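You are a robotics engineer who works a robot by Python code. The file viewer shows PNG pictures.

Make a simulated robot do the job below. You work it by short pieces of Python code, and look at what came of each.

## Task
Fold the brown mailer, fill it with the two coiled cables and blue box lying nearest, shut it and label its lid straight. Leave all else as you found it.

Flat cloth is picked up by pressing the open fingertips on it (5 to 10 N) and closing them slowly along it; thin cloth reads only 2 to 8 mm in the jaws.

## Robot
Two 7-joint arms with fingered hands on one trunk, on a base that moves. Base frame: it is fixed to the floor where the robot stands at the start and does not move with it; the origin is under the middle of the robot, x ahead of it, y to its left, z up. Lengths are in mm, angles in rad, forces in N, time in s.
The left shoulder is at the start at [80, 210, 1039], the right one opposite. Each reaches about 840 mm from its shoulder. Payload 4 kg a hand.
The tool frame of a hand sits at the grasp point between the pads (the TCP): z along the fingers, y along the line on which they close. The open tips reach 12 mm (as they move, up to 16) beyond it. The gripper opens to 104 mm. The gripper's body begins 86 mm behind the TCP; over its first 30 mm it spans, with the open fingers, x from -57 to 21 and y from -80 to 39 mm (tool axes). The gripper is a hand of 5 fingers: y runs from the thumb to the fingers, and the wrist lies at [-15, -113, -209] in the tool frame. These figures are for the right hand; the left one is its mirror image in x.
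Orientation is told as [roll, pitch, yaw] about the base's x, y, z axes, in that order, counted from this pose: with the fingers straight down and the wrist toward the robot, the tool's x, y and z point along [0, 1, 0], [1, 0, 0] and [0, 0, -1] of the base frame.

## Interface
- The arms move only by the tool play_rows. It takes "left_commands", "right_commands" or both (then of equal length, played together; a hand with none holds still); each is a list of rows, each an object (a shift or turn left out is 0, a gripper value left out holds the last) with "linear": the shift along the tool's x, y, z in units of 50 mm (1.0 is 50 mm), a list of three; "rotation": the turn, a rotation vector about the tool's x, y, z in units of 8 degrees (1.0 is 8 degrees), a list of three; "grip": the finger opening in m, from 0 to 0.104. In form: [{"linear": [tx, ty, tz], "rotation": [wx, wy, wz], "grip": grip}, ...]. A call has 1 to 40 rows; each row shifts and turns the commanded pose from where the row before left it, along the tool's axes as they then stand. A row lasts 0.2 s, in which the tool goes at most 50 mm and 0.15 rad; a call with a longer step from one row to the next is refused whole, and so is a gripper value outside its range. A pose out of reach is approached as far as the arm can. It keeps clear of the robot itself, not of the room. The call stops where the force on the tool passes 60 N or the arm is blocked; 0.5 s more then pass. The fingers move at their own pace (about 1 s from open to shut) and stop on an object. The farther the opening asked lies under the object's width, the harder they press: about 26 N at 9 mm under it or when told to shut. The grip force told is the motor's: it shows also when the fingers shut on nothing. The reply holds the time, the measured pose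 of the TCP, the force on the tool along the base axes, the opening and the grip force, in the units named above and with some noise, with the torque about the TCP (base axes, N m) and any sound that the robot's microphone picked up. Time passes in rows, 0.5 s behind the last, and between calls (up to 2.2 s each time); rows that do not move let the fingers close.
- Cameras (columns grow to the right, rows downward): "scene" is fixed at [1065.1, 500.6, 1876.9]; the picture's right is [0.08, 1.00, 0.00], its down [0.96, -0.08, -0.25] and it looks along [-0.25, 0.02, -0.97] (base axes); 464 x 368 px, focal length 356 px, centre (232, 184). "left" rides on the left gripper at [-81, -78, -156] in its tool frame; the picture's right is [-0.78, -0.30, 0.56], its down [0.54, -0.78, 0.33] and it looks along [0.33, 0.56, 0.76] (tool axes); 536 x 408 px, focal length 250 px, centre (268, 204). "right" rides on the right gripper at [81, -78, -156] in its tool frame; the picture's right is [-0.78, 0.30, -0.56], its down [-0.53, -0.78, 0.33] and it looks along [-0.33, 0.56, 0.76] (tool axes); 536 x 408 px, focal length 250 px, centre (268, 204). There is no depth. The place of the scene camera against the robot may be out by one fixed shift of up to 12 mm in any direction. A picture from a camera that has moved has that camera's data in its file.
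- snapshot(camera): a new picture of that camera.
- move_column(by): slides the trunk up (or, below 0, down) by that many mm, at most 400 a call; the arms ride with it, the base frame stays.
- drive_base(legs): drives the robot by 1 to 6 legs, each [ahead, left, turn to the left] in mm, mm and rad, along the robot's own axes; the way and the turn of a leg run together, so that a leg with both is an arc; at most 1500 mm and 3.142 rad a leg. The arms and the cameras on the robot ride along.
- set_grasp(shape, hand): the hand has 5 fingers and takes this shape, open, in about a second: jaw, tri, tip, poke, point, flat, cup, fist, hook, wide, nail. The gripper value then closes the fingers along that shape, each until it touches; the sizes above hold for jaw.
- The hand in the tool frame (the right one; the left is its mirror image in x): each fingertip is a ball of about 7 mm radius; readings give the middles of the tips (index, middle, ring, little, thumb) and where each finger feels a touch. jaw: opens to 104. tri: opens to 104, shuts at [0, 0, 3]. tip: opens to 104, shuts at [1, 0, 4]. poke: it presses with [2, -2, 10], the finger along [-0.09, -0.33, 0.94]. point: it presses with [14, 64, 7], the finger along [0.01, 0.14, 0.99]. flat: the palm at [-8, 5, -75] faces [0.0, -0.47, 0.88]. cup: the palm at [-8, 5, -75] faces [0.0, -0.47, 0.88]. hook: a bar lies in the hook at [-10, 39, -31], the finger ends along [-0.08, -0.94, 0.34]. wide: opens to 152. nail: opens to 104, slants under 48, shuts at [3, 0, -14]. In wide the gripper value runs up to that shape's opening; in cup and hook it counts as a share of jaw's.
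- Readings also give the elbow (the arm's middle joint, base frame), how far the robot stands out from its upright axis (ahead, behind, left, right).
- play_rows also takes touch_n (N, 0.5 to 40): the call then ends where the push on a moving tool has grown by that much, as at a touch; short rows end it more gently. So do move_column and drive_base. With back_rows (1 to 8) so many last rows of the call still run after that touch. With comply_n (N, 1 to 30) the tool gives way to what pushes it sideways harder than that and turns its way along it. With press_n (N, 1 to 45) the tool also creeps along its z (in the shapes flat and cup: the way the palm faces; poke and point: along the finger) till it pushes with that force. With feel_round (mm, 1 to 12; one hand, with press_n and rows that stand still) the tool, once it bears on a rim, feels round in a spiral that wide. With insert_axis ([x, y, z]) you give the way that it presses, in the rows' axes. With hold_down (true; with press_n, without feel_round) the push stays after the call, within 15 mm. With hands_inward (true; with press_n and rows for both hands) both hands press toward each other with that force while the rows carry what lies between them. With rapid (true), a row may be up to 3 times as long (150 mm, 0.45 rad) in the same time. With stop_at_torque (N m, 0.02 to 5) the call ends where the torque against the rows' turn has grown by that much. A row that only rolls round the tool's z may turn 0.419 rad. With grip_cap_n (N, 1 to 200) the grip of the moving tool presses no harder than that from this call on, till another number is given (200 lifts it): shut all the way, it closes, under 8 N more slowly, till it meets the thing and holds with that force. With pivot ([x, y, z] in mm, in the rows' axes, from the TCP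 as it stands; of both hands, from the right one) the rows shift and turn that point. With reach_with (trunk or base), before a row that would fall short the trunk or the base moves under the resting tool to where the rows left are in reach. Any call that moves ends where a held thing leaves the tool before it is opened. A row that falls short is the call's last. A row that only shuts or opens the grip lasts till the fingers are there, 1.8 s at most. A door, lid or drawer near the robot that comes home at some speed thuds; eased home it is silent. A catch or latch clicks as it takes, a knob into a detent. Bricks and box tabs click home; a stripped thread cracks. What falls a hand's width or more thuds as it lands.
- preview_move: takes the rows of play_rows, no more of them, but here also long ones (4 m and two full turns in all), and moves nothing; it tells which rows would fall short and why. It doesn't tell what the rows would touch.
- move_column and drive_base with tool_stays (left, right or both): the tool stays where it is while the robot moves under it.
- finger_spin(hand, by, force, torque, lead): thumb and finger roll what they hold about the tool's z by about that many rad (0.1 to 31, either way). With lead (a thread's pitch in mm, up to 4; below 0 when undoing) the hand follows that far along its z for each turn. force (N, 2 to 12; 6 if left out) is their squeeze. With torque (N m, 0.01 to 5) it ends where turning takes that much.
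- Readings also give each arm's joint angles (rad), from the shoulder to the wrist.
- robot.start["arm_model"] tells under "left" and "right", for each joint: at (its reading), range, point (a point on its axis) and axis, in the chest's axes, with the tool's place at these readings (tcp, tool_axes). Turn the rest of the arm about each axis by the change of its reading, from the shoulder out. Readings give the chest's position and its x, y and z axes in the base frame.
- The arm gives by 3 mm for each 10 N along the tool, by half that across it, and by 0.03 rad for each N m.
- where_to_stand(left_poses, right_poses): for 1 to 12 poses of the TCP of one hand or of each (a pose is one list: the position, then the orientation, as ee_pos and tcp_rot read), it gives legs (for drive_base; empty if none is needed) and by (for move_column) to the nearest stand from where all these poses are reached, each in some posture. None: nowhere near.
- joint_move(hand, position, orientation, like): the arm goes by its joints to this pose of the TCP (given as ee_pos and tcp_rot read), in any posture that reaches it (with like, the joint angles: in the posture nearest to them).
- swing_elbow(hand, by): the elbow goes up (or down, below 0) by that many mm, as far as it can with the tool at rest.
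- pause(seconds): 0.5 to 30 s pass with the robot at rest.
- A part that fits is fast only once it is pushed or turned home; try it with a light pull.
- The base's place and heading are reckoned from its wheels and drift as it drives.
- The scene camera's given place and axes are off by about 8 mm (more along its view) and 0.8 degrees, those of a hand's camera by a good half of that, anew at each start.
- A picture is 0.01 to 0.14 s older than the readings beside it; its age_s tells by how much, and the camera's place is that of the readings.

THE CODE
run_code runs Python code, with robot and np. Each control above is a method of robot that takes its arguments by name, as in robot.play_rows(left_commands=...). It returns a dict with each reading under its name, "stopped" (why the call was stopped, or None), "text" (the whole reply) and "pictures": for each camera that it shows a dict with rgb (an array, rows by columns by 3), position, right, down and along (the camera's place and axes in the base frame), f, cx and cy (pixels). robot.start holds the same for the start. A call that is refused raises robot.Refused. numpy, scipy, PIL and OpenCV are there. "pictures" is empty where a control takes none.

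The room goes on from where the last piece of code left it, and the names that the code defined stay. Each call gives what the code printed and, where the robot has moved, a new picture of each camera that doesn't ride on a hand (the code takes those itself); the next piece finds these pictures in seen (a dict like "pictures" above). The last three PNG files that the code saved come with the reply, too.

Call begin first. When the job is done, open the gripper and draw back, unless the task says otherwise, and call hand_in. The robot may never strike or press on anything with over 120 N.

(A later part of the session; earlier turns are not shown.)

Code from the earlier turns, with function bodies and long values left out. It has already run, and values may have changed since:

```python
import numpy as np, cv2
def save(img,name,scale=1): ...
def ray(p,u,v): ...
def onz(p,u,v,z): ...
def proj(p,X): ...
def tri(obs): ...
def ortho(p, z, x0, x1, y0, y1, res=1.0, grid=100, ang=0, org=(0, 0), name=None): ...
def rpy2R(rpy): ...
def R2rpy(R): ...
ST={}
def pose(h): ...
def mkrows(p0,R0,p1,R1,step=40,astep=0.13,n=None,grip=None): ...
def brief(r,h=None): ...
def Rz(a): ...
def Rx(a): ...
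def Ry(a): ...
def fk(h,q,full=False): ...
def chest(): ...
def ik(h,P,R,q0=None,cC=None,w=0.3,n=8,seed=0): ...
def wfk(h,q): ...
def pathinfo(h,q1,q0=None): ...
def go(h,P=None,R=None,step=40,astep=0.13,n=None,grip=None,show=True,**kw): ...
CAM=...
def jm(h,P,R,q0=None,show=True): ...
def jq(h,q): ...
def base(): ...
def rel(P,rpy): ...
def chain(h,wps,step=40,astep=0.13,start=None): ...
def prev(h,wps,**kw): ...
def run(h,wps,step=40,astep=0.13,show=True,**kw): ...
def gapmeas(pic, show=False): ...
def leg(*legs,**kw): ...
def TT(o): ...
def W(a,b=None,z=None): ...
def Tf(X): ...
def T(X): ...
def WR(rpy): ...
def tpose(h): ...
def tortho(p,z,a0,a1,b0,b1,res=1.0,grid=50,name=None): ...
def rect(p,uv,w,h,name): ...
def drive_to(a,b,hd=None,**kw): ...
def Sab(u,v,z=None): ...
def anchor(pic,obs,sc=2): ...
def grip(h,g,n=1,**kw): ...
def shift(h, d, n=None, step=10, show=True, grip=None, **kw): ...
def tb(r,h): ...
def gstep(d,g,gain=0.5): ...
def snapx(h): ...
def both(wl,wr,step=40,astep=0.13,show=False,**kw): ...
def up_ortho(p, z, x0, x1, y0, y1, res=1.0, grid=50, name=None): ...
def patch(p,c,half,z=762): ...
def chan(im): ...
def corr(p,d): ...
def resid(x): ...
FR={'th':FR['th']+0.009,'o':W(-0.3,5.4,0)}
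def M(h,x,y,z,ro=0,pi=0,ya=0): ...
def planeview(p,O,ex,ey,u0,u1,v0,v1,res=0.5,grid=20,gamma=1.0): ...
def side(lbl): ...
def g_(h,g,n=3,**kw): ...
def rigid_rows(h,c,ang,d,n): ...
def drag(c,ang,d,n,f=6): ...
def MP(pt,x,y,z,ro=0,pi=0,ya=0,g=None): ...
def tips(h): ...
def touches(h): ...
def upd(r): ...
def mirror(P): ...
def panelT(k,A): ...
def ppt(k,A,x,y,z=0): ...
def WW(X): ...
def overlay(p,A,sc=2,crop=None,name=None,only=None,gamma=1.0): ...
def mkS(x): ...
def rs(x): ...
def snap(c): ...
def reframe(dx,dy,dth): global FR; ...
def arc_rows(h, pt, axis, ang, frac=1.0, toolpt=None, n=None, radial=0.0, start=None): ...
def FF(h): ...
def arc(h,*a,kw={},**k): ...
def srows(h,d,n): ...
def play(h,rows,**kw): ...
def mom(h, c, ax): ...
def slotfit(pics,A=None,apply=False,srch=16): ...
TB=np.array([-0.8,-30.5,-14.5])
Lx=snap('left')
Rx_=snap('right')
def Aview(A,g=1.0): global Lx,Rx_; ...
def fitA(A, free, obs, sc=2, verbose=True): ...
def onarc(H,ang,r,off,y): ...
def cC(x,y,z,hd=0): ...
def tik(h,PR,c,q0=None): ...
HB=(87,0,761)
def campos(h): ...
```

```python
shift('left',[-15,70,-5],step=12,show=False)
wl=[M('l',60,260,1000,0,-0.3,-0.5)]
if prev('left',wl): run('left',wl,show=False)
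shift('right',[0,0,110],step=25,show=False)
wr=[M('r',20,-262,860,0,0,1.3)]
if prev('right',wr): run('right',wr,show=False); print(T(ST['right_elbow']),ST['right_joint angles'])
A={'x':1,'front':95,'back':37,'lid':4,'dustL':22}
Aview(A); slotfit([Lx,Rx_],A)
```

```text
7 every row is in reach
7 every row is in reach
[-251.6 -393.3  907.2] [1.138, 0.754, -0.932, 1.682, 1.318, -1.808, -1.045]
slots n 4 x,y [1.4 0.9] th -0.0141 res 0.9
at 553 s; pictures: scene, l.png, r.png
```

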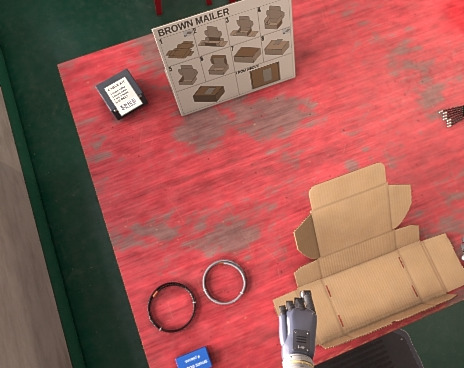

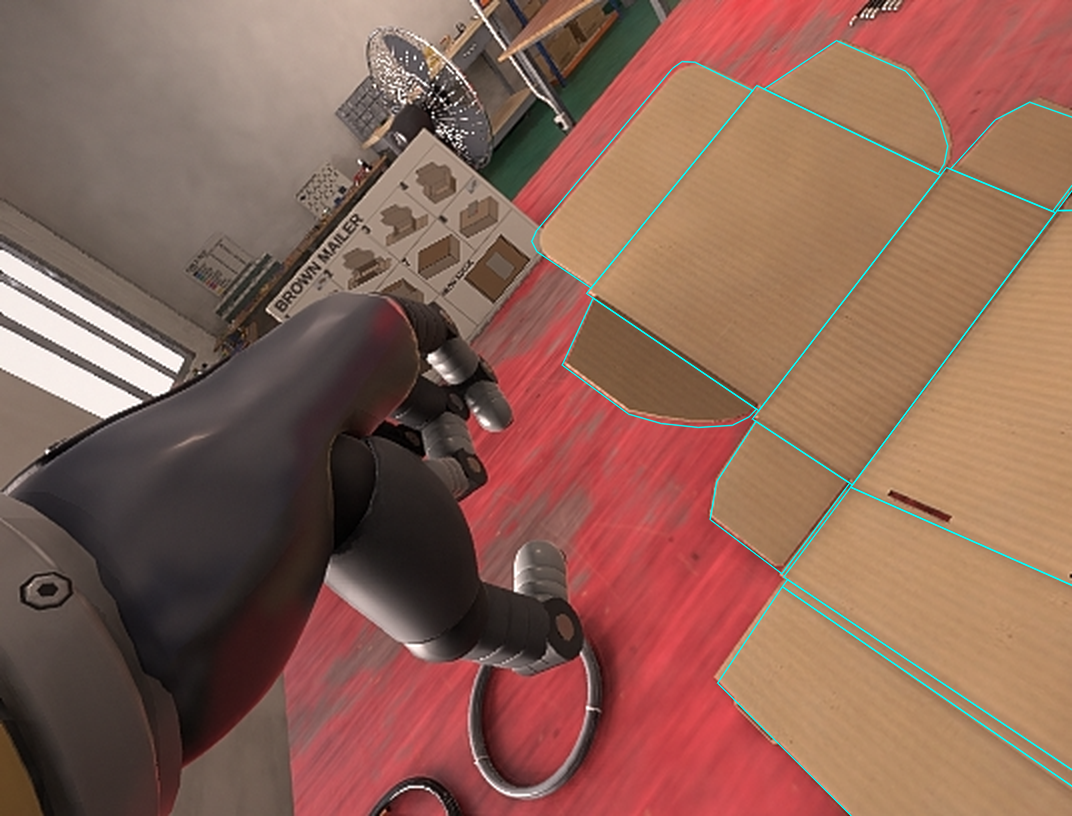

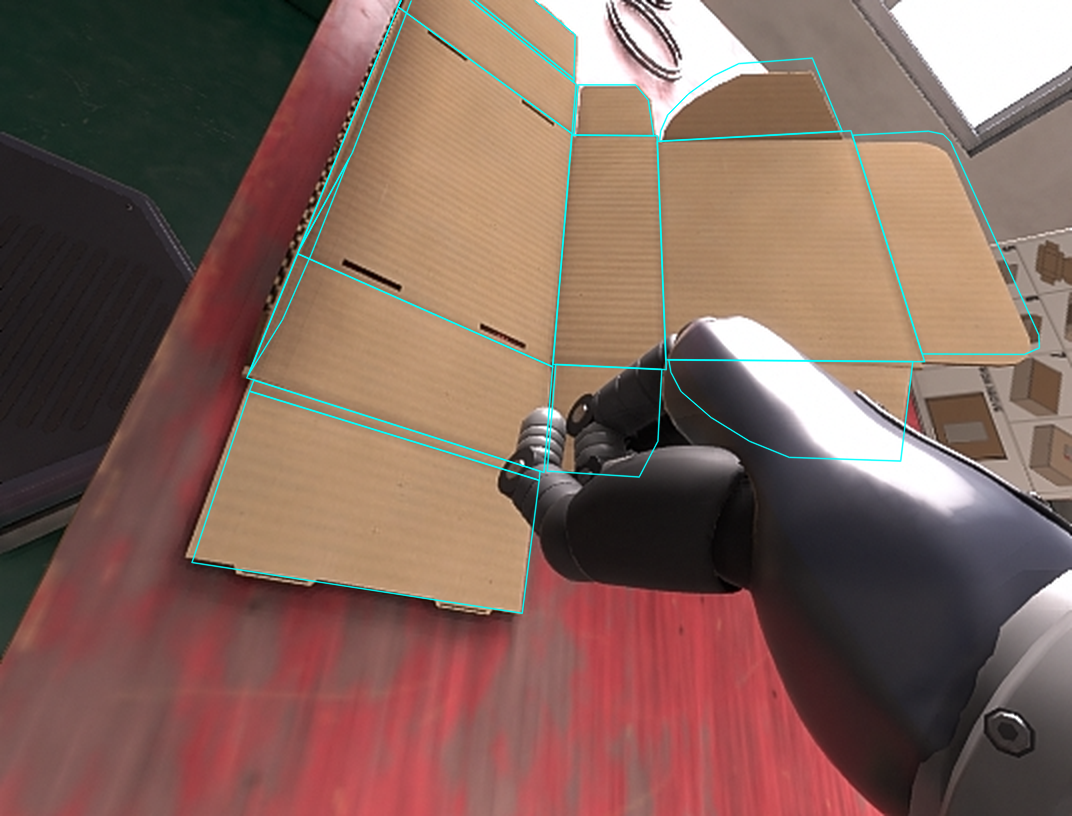

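```python
reframe(1.4,0.9,-0.014)
A=fitA({'front':95,'back':37,'lid':4,'dustL':22},['back','lid','dustL'],[(Lx,'dustL',(296,188),(564,362)),(Lx,'lid',(326,118),(589,291)),(Lx,'dustR',(296,-188),(838,41)),(Lx,'back',(163,126),(756,419)),(Rx_,'dustL',(296,188),(814,72)),(Rx_,'lid',(326,-118),(925,362)),(Rx_,'back',(163,126),(655,137)),(Rx_,'tuck',(398,-90,398,90),(990,238))])
print(ppt('tuck',A,398,0))
run('right',[M('r',30,-262,770,0,0,1.3)],show=False)
shift('right',[0,0,-25],step=4,touch_n=3); play('right',[{}]*6,press_n=15,hold_down=True); print(T(ST['right_elbow']))
upd(robot.set_grasp(shape='tri',hand='left')); g_('left',0.05); print(ST['left_fingertips'])
FL=np.array([0,32,4.]); 
wl=[MP(FL,280,80,1030,0,-0.15,-0.1),MP(FL,348,40,1000,0,-0.1,0),MP(FL,343,40,940,0,-0.1,0)]
if prev('left',wl): run('left',wl,step=20,show=False); tb(ST,'left'); print(ST['left_joint angles'],tips('left')[[0,1,4]])
Aview(A)
```

```text
{'back': 37.3, 'lid': 2.9, 'dustL': 17.8} res [-1.3  1.9 -0.7  0.3  1.1 -0.9 -2.5 -1.1 -0.9 -1.9 -0.8  2.2  1.9  0.3
 -0.2]
[326.51094843   0.         960.98199558]
right T [  28.1 -261.7  751.6] [0.004 0.005 1.295] F [-0.   0.2  0. ] w 95.8 gf 0.1 touch None
  STOPPED stopped in row 7 (right hand): the force on the tool changed by as much as was asked; the commanded pose now lies on the row's line, as far along as the tool got
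right T [  27.1 -263.   747.9] [ 1.000e-03 -1.000e-02  1.298e+00] F [-0.2 -5.5 18.2] w 95.8 gf 0.1 touch [None, None, None, None, [15.2, 17.9, -14.3]]
    tips [[19.9, -266.9, 805.9], [14.5, -239.0, 769.7]] touches [None, None, None, None, [17.2, -241.8, 762.4]] other F [-0.1 -0.4  0.1]
[-279.6 -356.9  876.6]
[[-8.5, 31.3, 3.4], [8.8, 31.3, 4.5], [24.7, -7.2, -55.6], [35.5, -7.2, -62.2], [0.1, -32.9, 3.5]]
12 every row is in reach
left T [310.3  40.1 942.7] [ 0.003 -0.097 -0.002] F [-0.2 -0.4 -0.2] w 49.4 gf 0.0 touch None
[-0.145, 1.164, -0.4, 0.888, 0.084, -1.312, 0.431] [[342.20402554  31.78025557 941.56505962]
 [341.86975693  48.88190212 941.2787908 ]
 [277.85716553  40.32776494 936.03046925]]
at 566 s; pictures: scene, l.png, r.png
```

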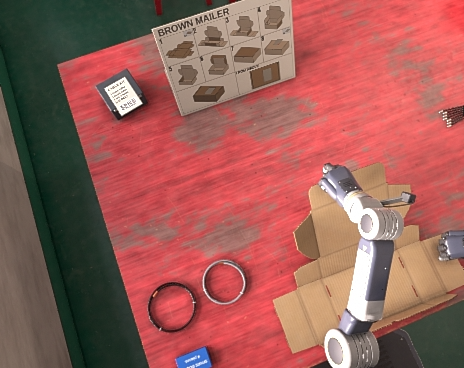

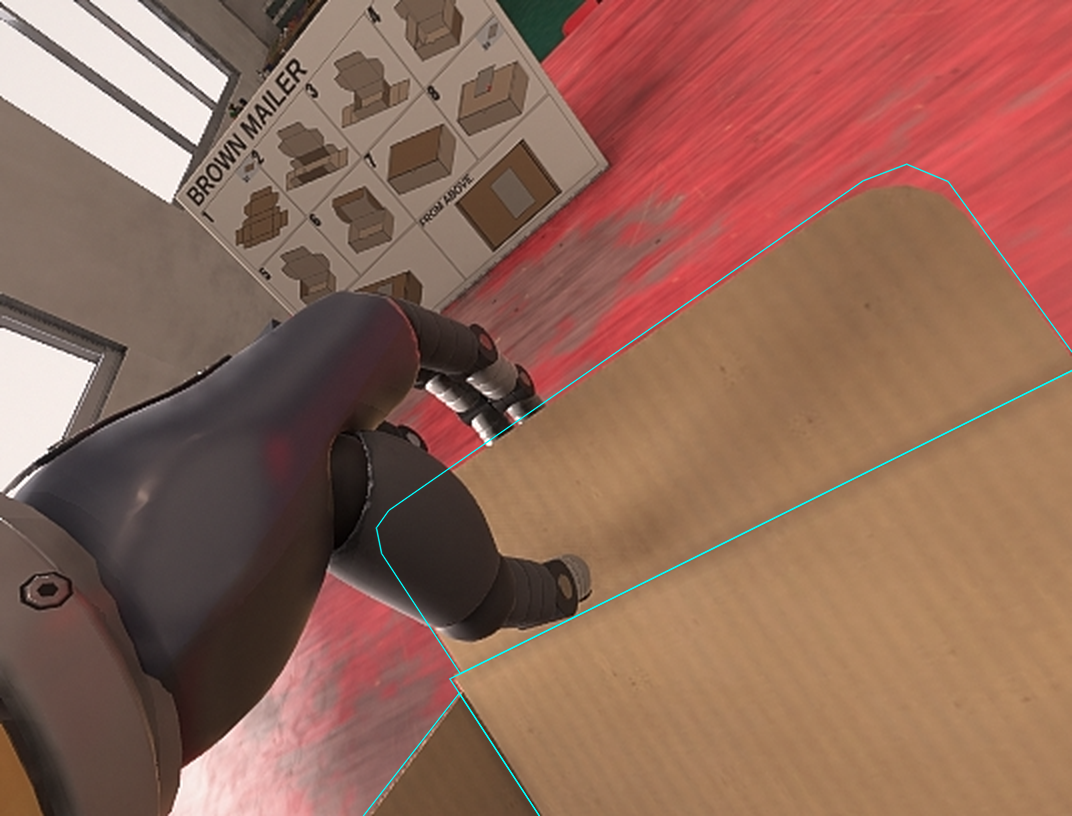

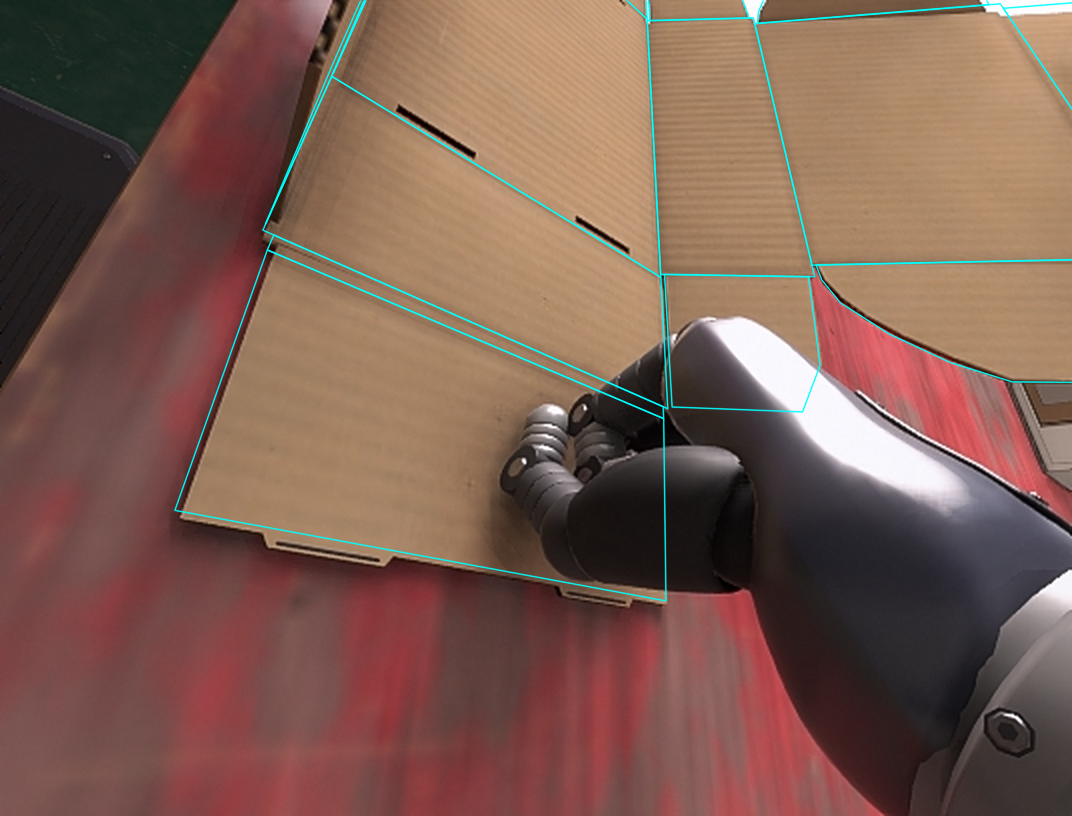

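```python
HB=(85,0,761)
run('left',[MP(FL,323,40,942,0,-0.1,0)],step=6,show=False); print(touches('left'))
for a in (20,20):
    r=upd(robot.play_rows(left_commands=arc_rows('left',HB,(0,-1,0),a,0.25,toolpt=FL,n=12)+[{}]*3))
    print(FF('left'),FF('right'),touches('left'),np.round(tips('left')[0]),r['stopped'],'elbow',T(r['left_elbow']),r['left_joint angles'],[l for l in r['text'].split('\n') if 'reach' in l])
    if np.linalg.norm(FF('left'))>6: break
Aview({'front':95,'back':75,'lid':6,'dustL':18})
```

```text
[[321.5, 30.8, 966.1], None, None, None, None]
[0.2 0.  0.2] [-2.3 -1.  15.9] [[243.2, 30.2, 1033.8], None, None, None, None] [ 246.   33. 1014.] None elbow [-77.4 198.2 966.1] [-0.094, 1.035, -0.449, 1.457, 0.035, -1.66, 0.494] []
[ 0.  -0.1  0.3] [-1.1 -0.8 14.7] [[146.1, 30.0, 1068.4], None, None, None, None] [ 151.   31. 1051.] None elbow [-89.3 194.  955.9] [-0.117, 0.97, -0.494, 1.861, -0.051, -1.939, 0.536] []
at 573 s; pictures: scene, l.png, r.png
```

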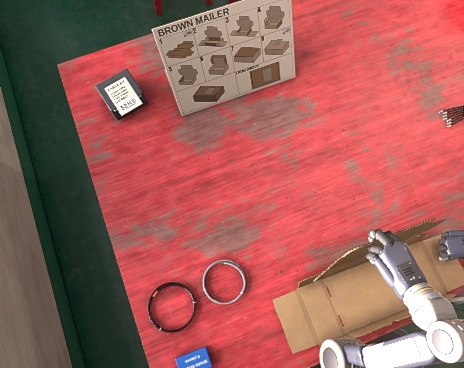

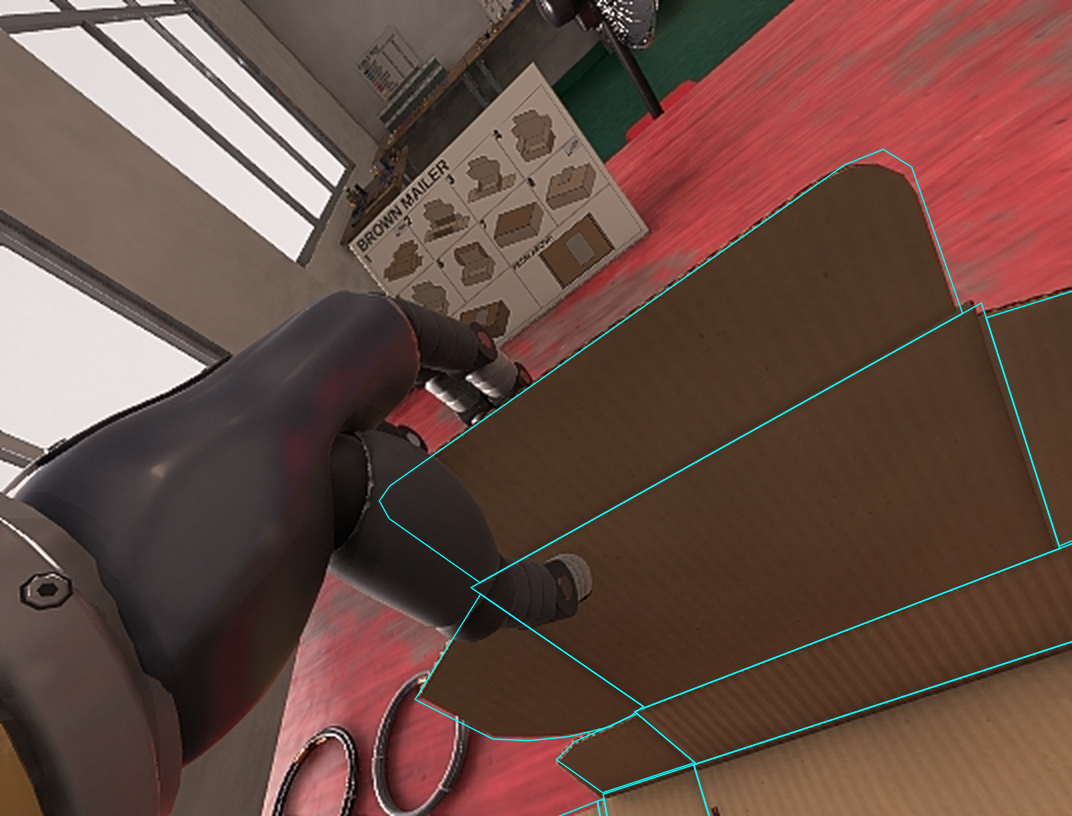

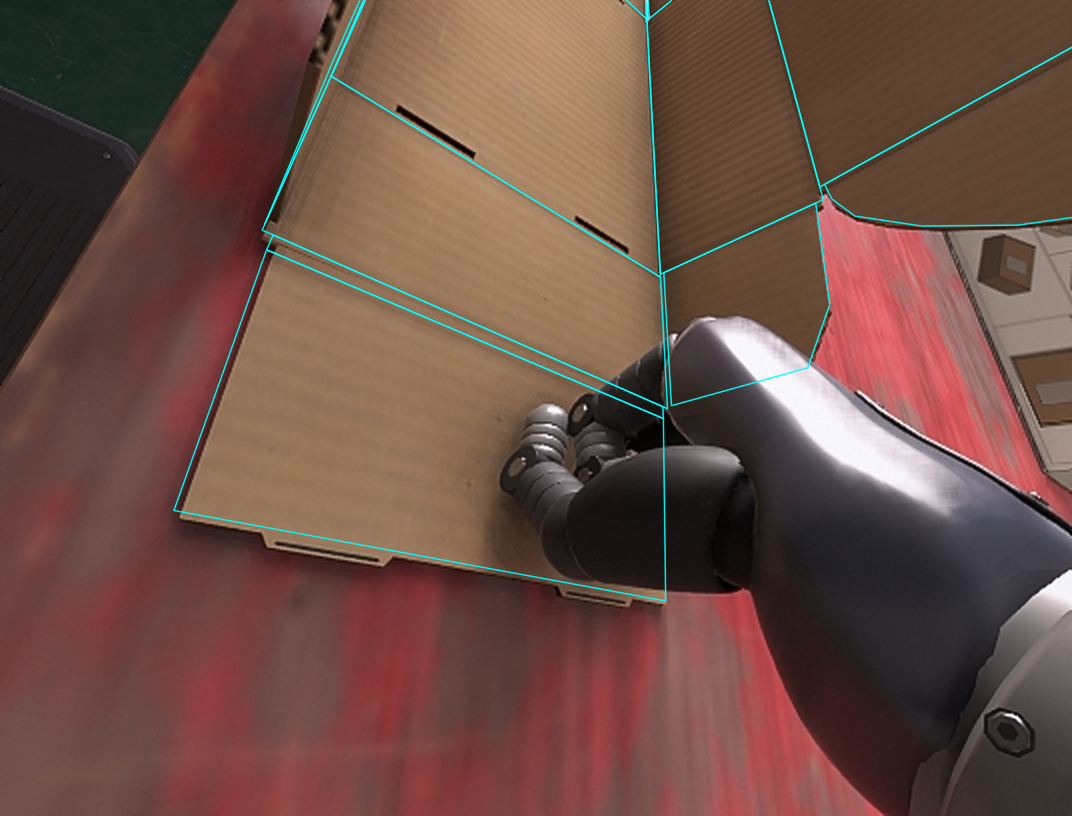

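```python
r=leg([-185,0,0],tool_stays='both'); tb(r,'left'); tb(r,'right'); print(touches('left'),touches('right'),T(base()[0]),base()[1]-FR['th']+2*np.pi,T(r['left_elbow']),r['left_joint angles'],r['right_joint angles'])
print(robot.preview_move(left_commands=arc_rows('left',HB,(0,-1,0),60,0.25,toolpt=FL,n=20))['text'].split('\n')[0])
Aview({'front':95,'back':75,'lid':6,'dustL':18})
```

```text
moved [-187.1    2.7] 0.006 stopped None dt 4.4 []
left T [ 116.4   44.5 1047.4] [ 0.001 -0.281  0.011] F [ 0.7 -0.4 -0.7] w 50.0 gf 0.1 touch [[-9.7, 31.6, -12.8], None, None, None, None]
right T [  26.  -257.3  750.6] [ 0.004 -0.012  1.306] F [-6.6 -0.5 15. ] w 95.8 gf 0.0 touch [None, None, None, None, [15.8, 16.6, -12.1]]
[[143.3, 35.1, 1068.5], None, None, None, None] [None, None, None, None, [15.1, -237.3, 763.0]] [-591.4   -9.6    0. ] 0.03067472436432528 [-237.7  187.  1020.5] [-0.12, 1.232, -0.41, 1.089, 0.047, -1.403, 0.443] [0.541, 1.054, -0.838, 0.559, 1.368, -1.388, -1.51]
every row is in reach
at 577 s; pictures: scene, l.png, r.png
```

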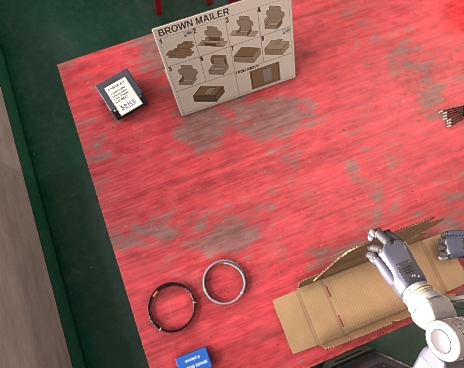

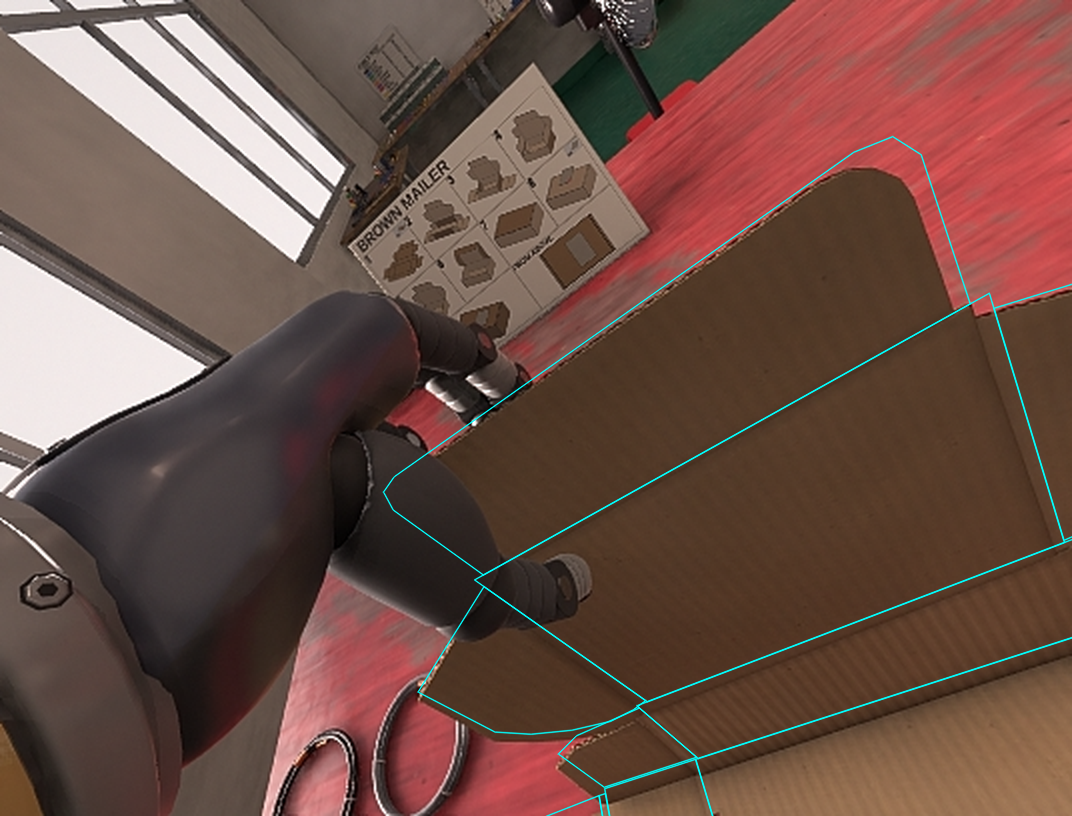

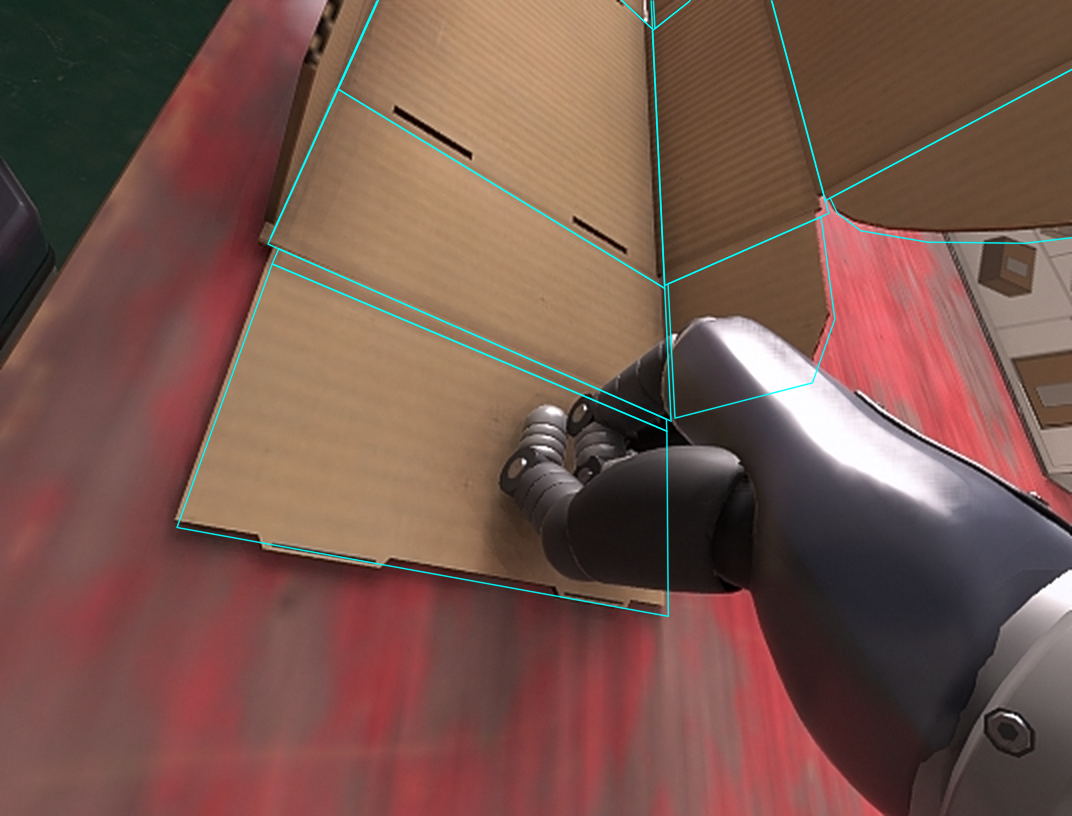

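```python
reframe(-1.5,5,0.008)
for a in (25,22):
    r=upd(robot.play_rows(left_commands=arc_rows('left',HB,(0,-1,0),a,0.25,toolpt=FL,n=14)+[{}]*3))
    print(FF('left'),FF('right'),touches('left'),np.round(tips('left')[0]),r['stopped'],'elbow',T(r['left_elbow']),r['left_joint angles'],[l for l in r['text'].split('\n') if 'reach' in l])
    if np.linalg.norm(FF('left'))>6: break
Aview({'front':95,'back':120,'lid':8,'dustL':18})
```

```text
[0.8 0.  0.2] [-5.  -2.8 14.6] [[15.6, 27.6, 1050.9], None, None, None, None] [  21.   27. 1054.] None elbow [-283.7  197.2  943.9] [-0.086, 0.934, -0.49, 1.749, -0.101, -1.684, 0.517] []
[ 0.4 -0.9 -0.7] [-5.1 -1.3 15.9] [None, [-87.2, 46.5, 1004.9], None, None, None] [ -83.   28. 1009.] None elbow [-362.3  208.   877.1] [-0.056, 0.578, -0.703, 2.152, -0.379, -1.723, 0.595] []
at 585 s; pictures: scene, l.png, r.png
```

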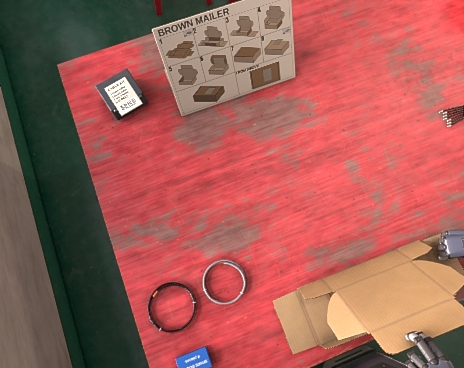

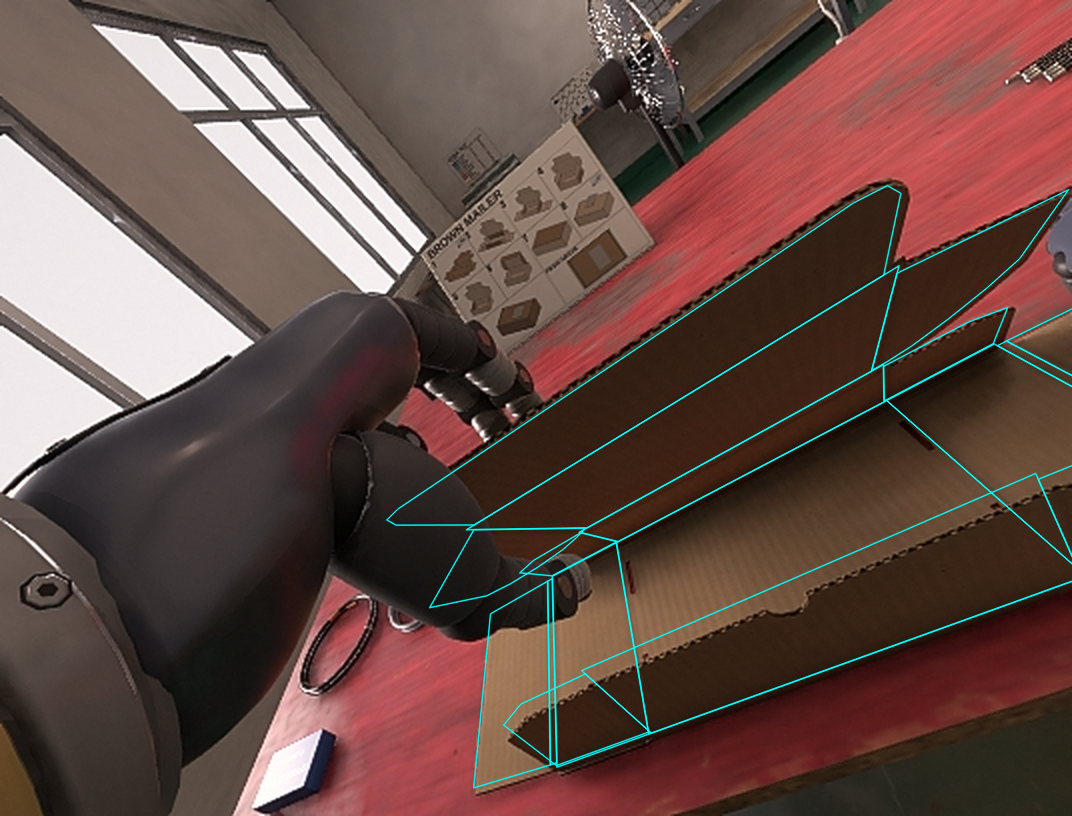

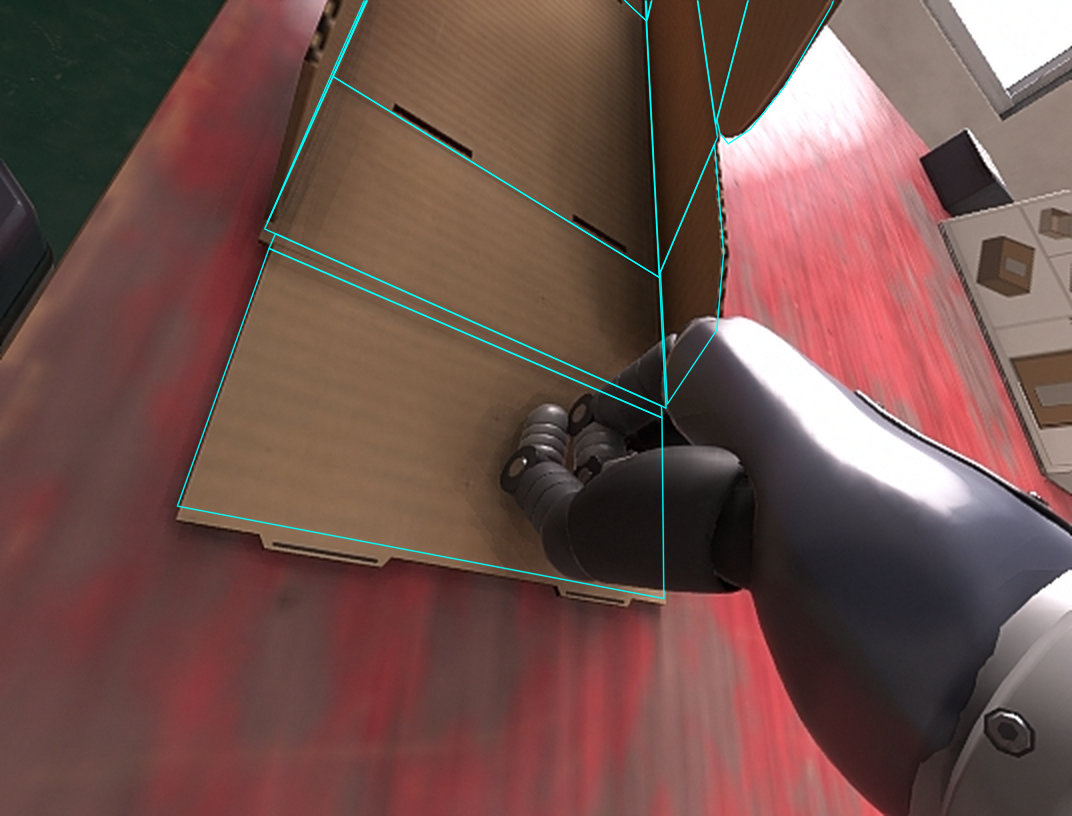

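```python
r=upd(robot.play_rows(left_commands=arc_rows('left',HB,(0,-1,0),12,0.2,toolpt=FL,n=8)+[{}]*5))
print(FF('left'),touches('left'),np.round(tips('left')[0]),'elbow',T(r['left_elbow']),r['left_joint angles'],[l for l in r['text'].split('\n') if 'reach' in l])
overlay(snap('right'),{'front':89,'back':131,'lid':8,'dustL':18},2,None,'a.png')
for a in (-25,-8,-6,-6,-6):
    r=upd(robot.play_rows(left_commands=arc_rows('left',HB,(0,-1,0),a,0.25,toolpt=FL)+[{}]*3))
    print(FF('left'),touches('left'),np.round(tips('left')[0]))
    if touches('left') is None and a>-20: break
Aview({'front':89,'back':90,'lid':5,'dustL':18})
```

```text
[-0.3  0.8  1.2] [None, [-134.6, 47.1, 963.4], None, None, None] [-130.   28.  969.] elbow [-453.3  217.6  843.6] [-0.01, 0.243, -0.864, 2.269, -0.649, -1.552, 0.621] []
[-0.  -0.1  0. ] None [ -24.   30. 1039.]
[ 0.6  0.7 -0.4] None [  16.   32. 1051.]
at 591 s; pictures: scene, a.png, l.png, r.png
```

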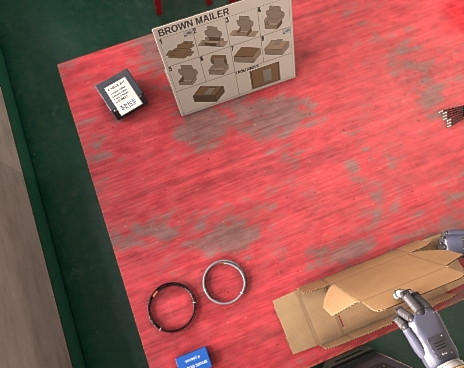

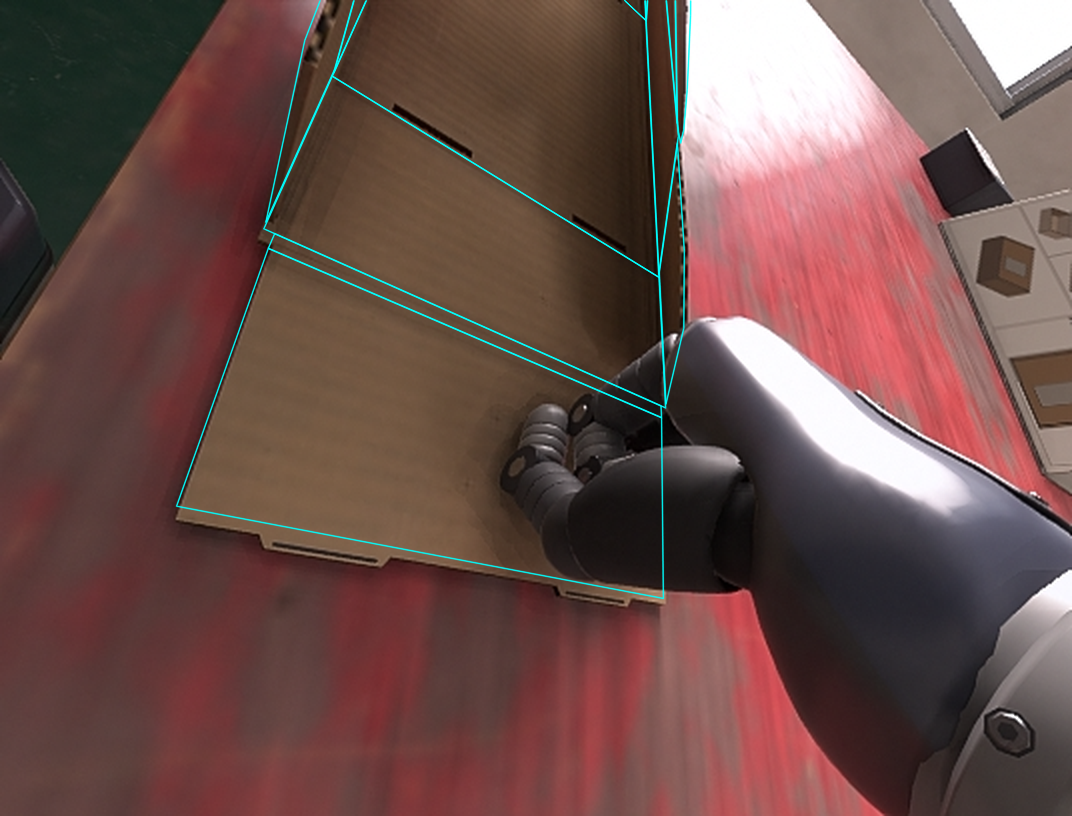

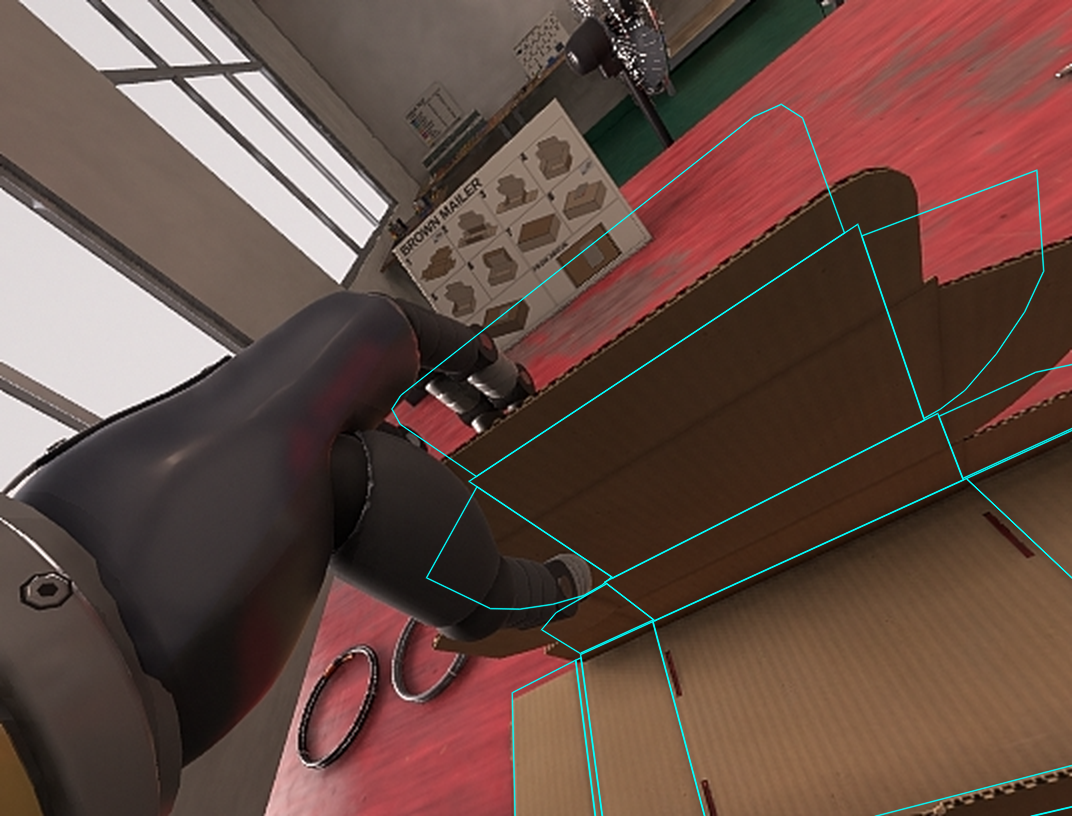

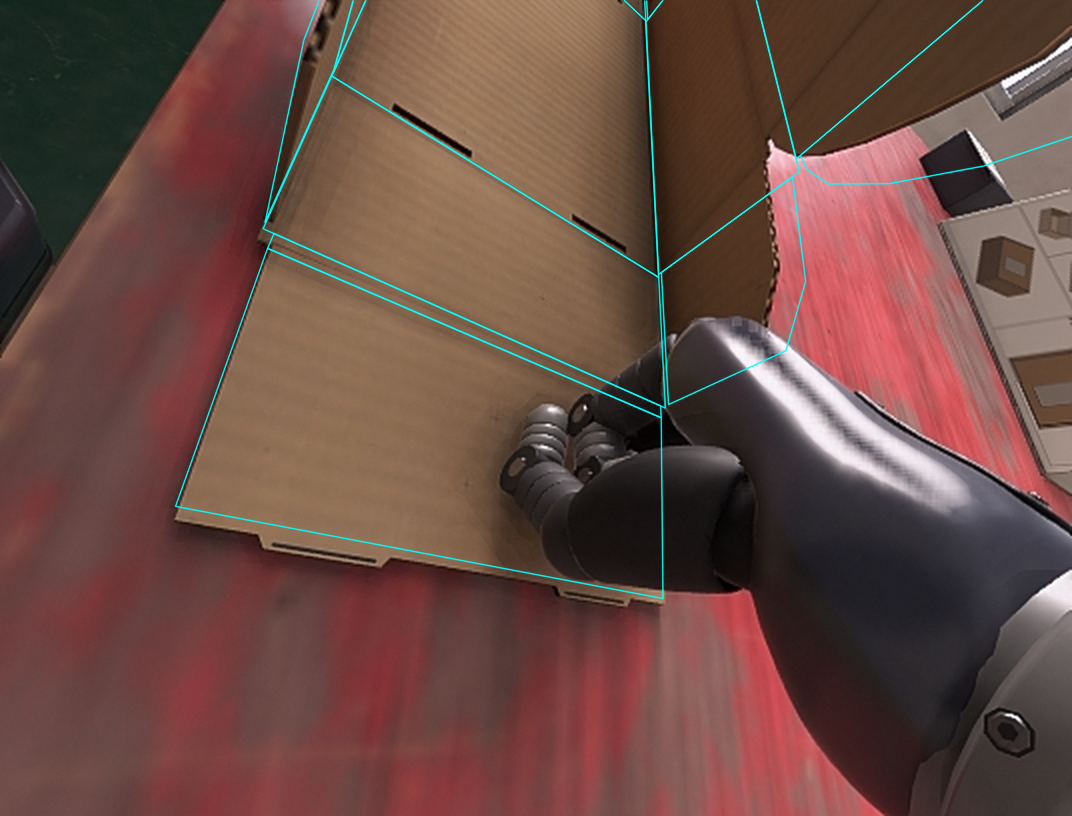

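```python
r=upd(robot.play_rows(left_commands=arc_rows('left',HB,(0,-1,0),-12,0.25,toolpt=FL,n=8)+[{}]*5)); print(touches('left'),np.round(tips('left')[[0,4]]))
upd(robot.pause(seconds=3))
Aview({'front':89,'back':90,'lid':4,'dustL':18})
```

```text
None [[  76.   31. 1060.]
 [  15.   40. 1039.]]
at 597 s; pictures: scene, l.png, r.png
```

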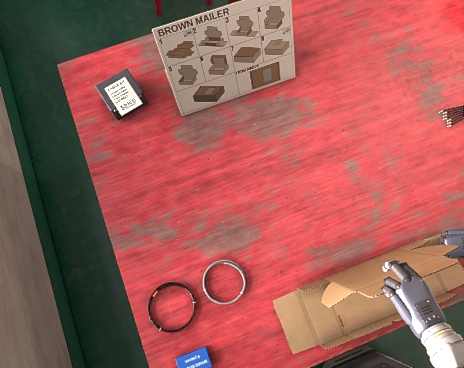

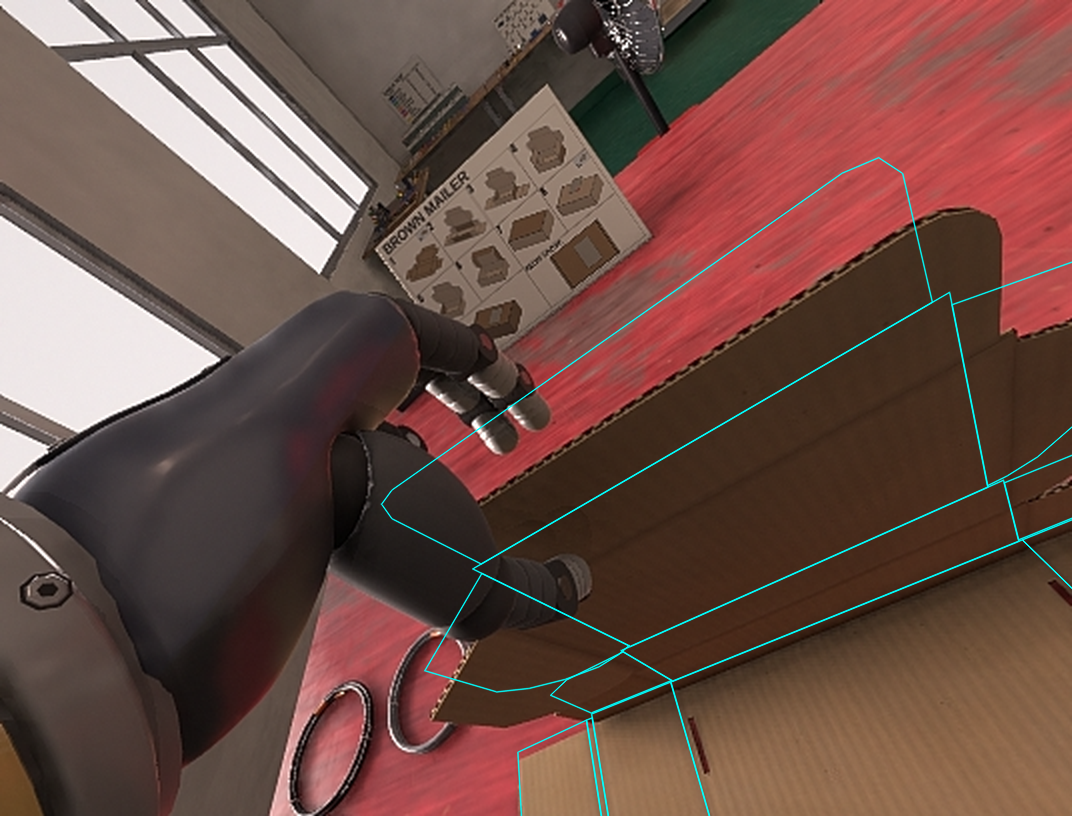

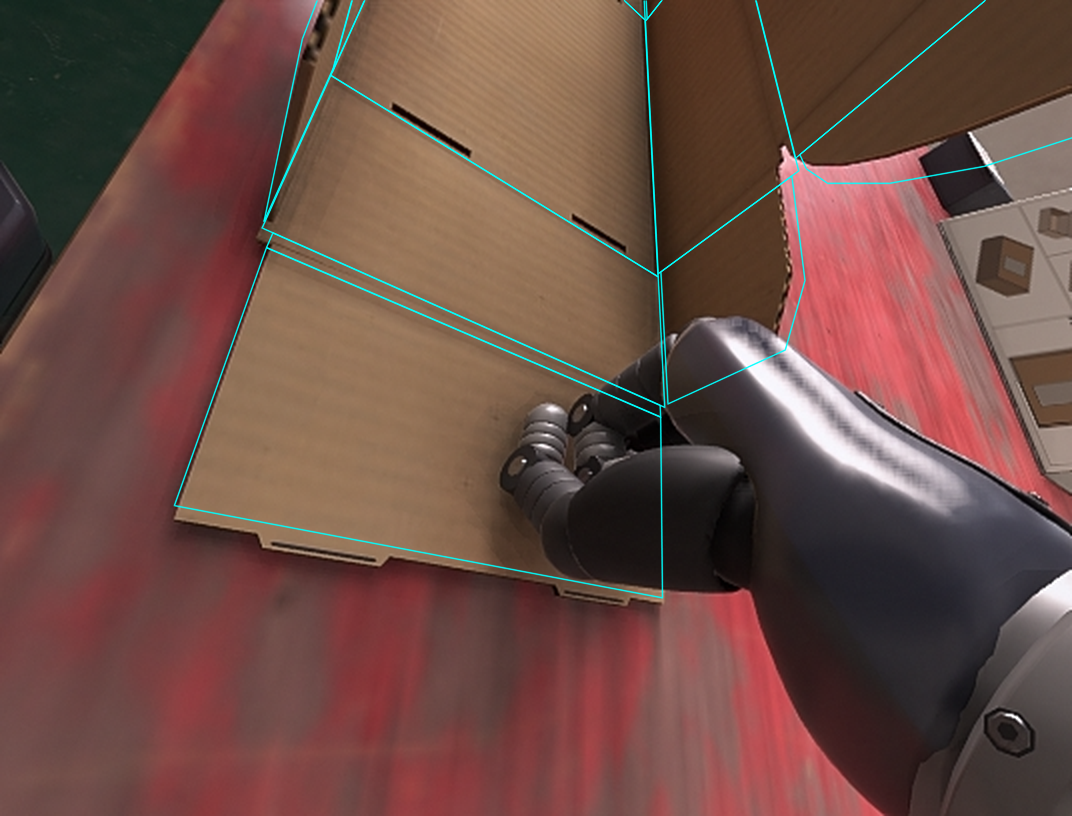

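```python
r=upd(robot.play_rows(left_commands=arc_rows('left',HB,(0,-1,0),-10.5,0.25,toolpt=FL,n=10)+[{}]*4)); print(touches('left'),np.round(tips('left')[[0,4]]))
shift('left',[-18,0,0],step=6,show=False); shift('left',[0,0,50],step=15,show=False)
run('left',[M('l',-100,200,1100,0,-0.3,-0.2),M('l',-110,250,930,0,-0.15,-0.3)],show=False)
shift('right',[0,0,120],step=25,show=False)
run('right',[M('r',-110,-250,930,0,-0.15,0.3)],show=False)
drive_to(-500,0,0)
A={'front':89,'back':89,'lid':4,'dustL':18}
Aview(A); slotfit([Lx,Rx_],apply=True); Aview(A)
```

```text
None [[ 132.   31. 1057.]
 [  70.   40. 1040.]]
base [-501.6   -2.1] -6.2855 stopped None dt 1.9 [545.0, 270.0, 382.0, 440.0]
slots n 4 x,y [-3.1 -2.6] th 0.0109 res 0.9
at 611 s; pictures: scene, l.png, r.png
```

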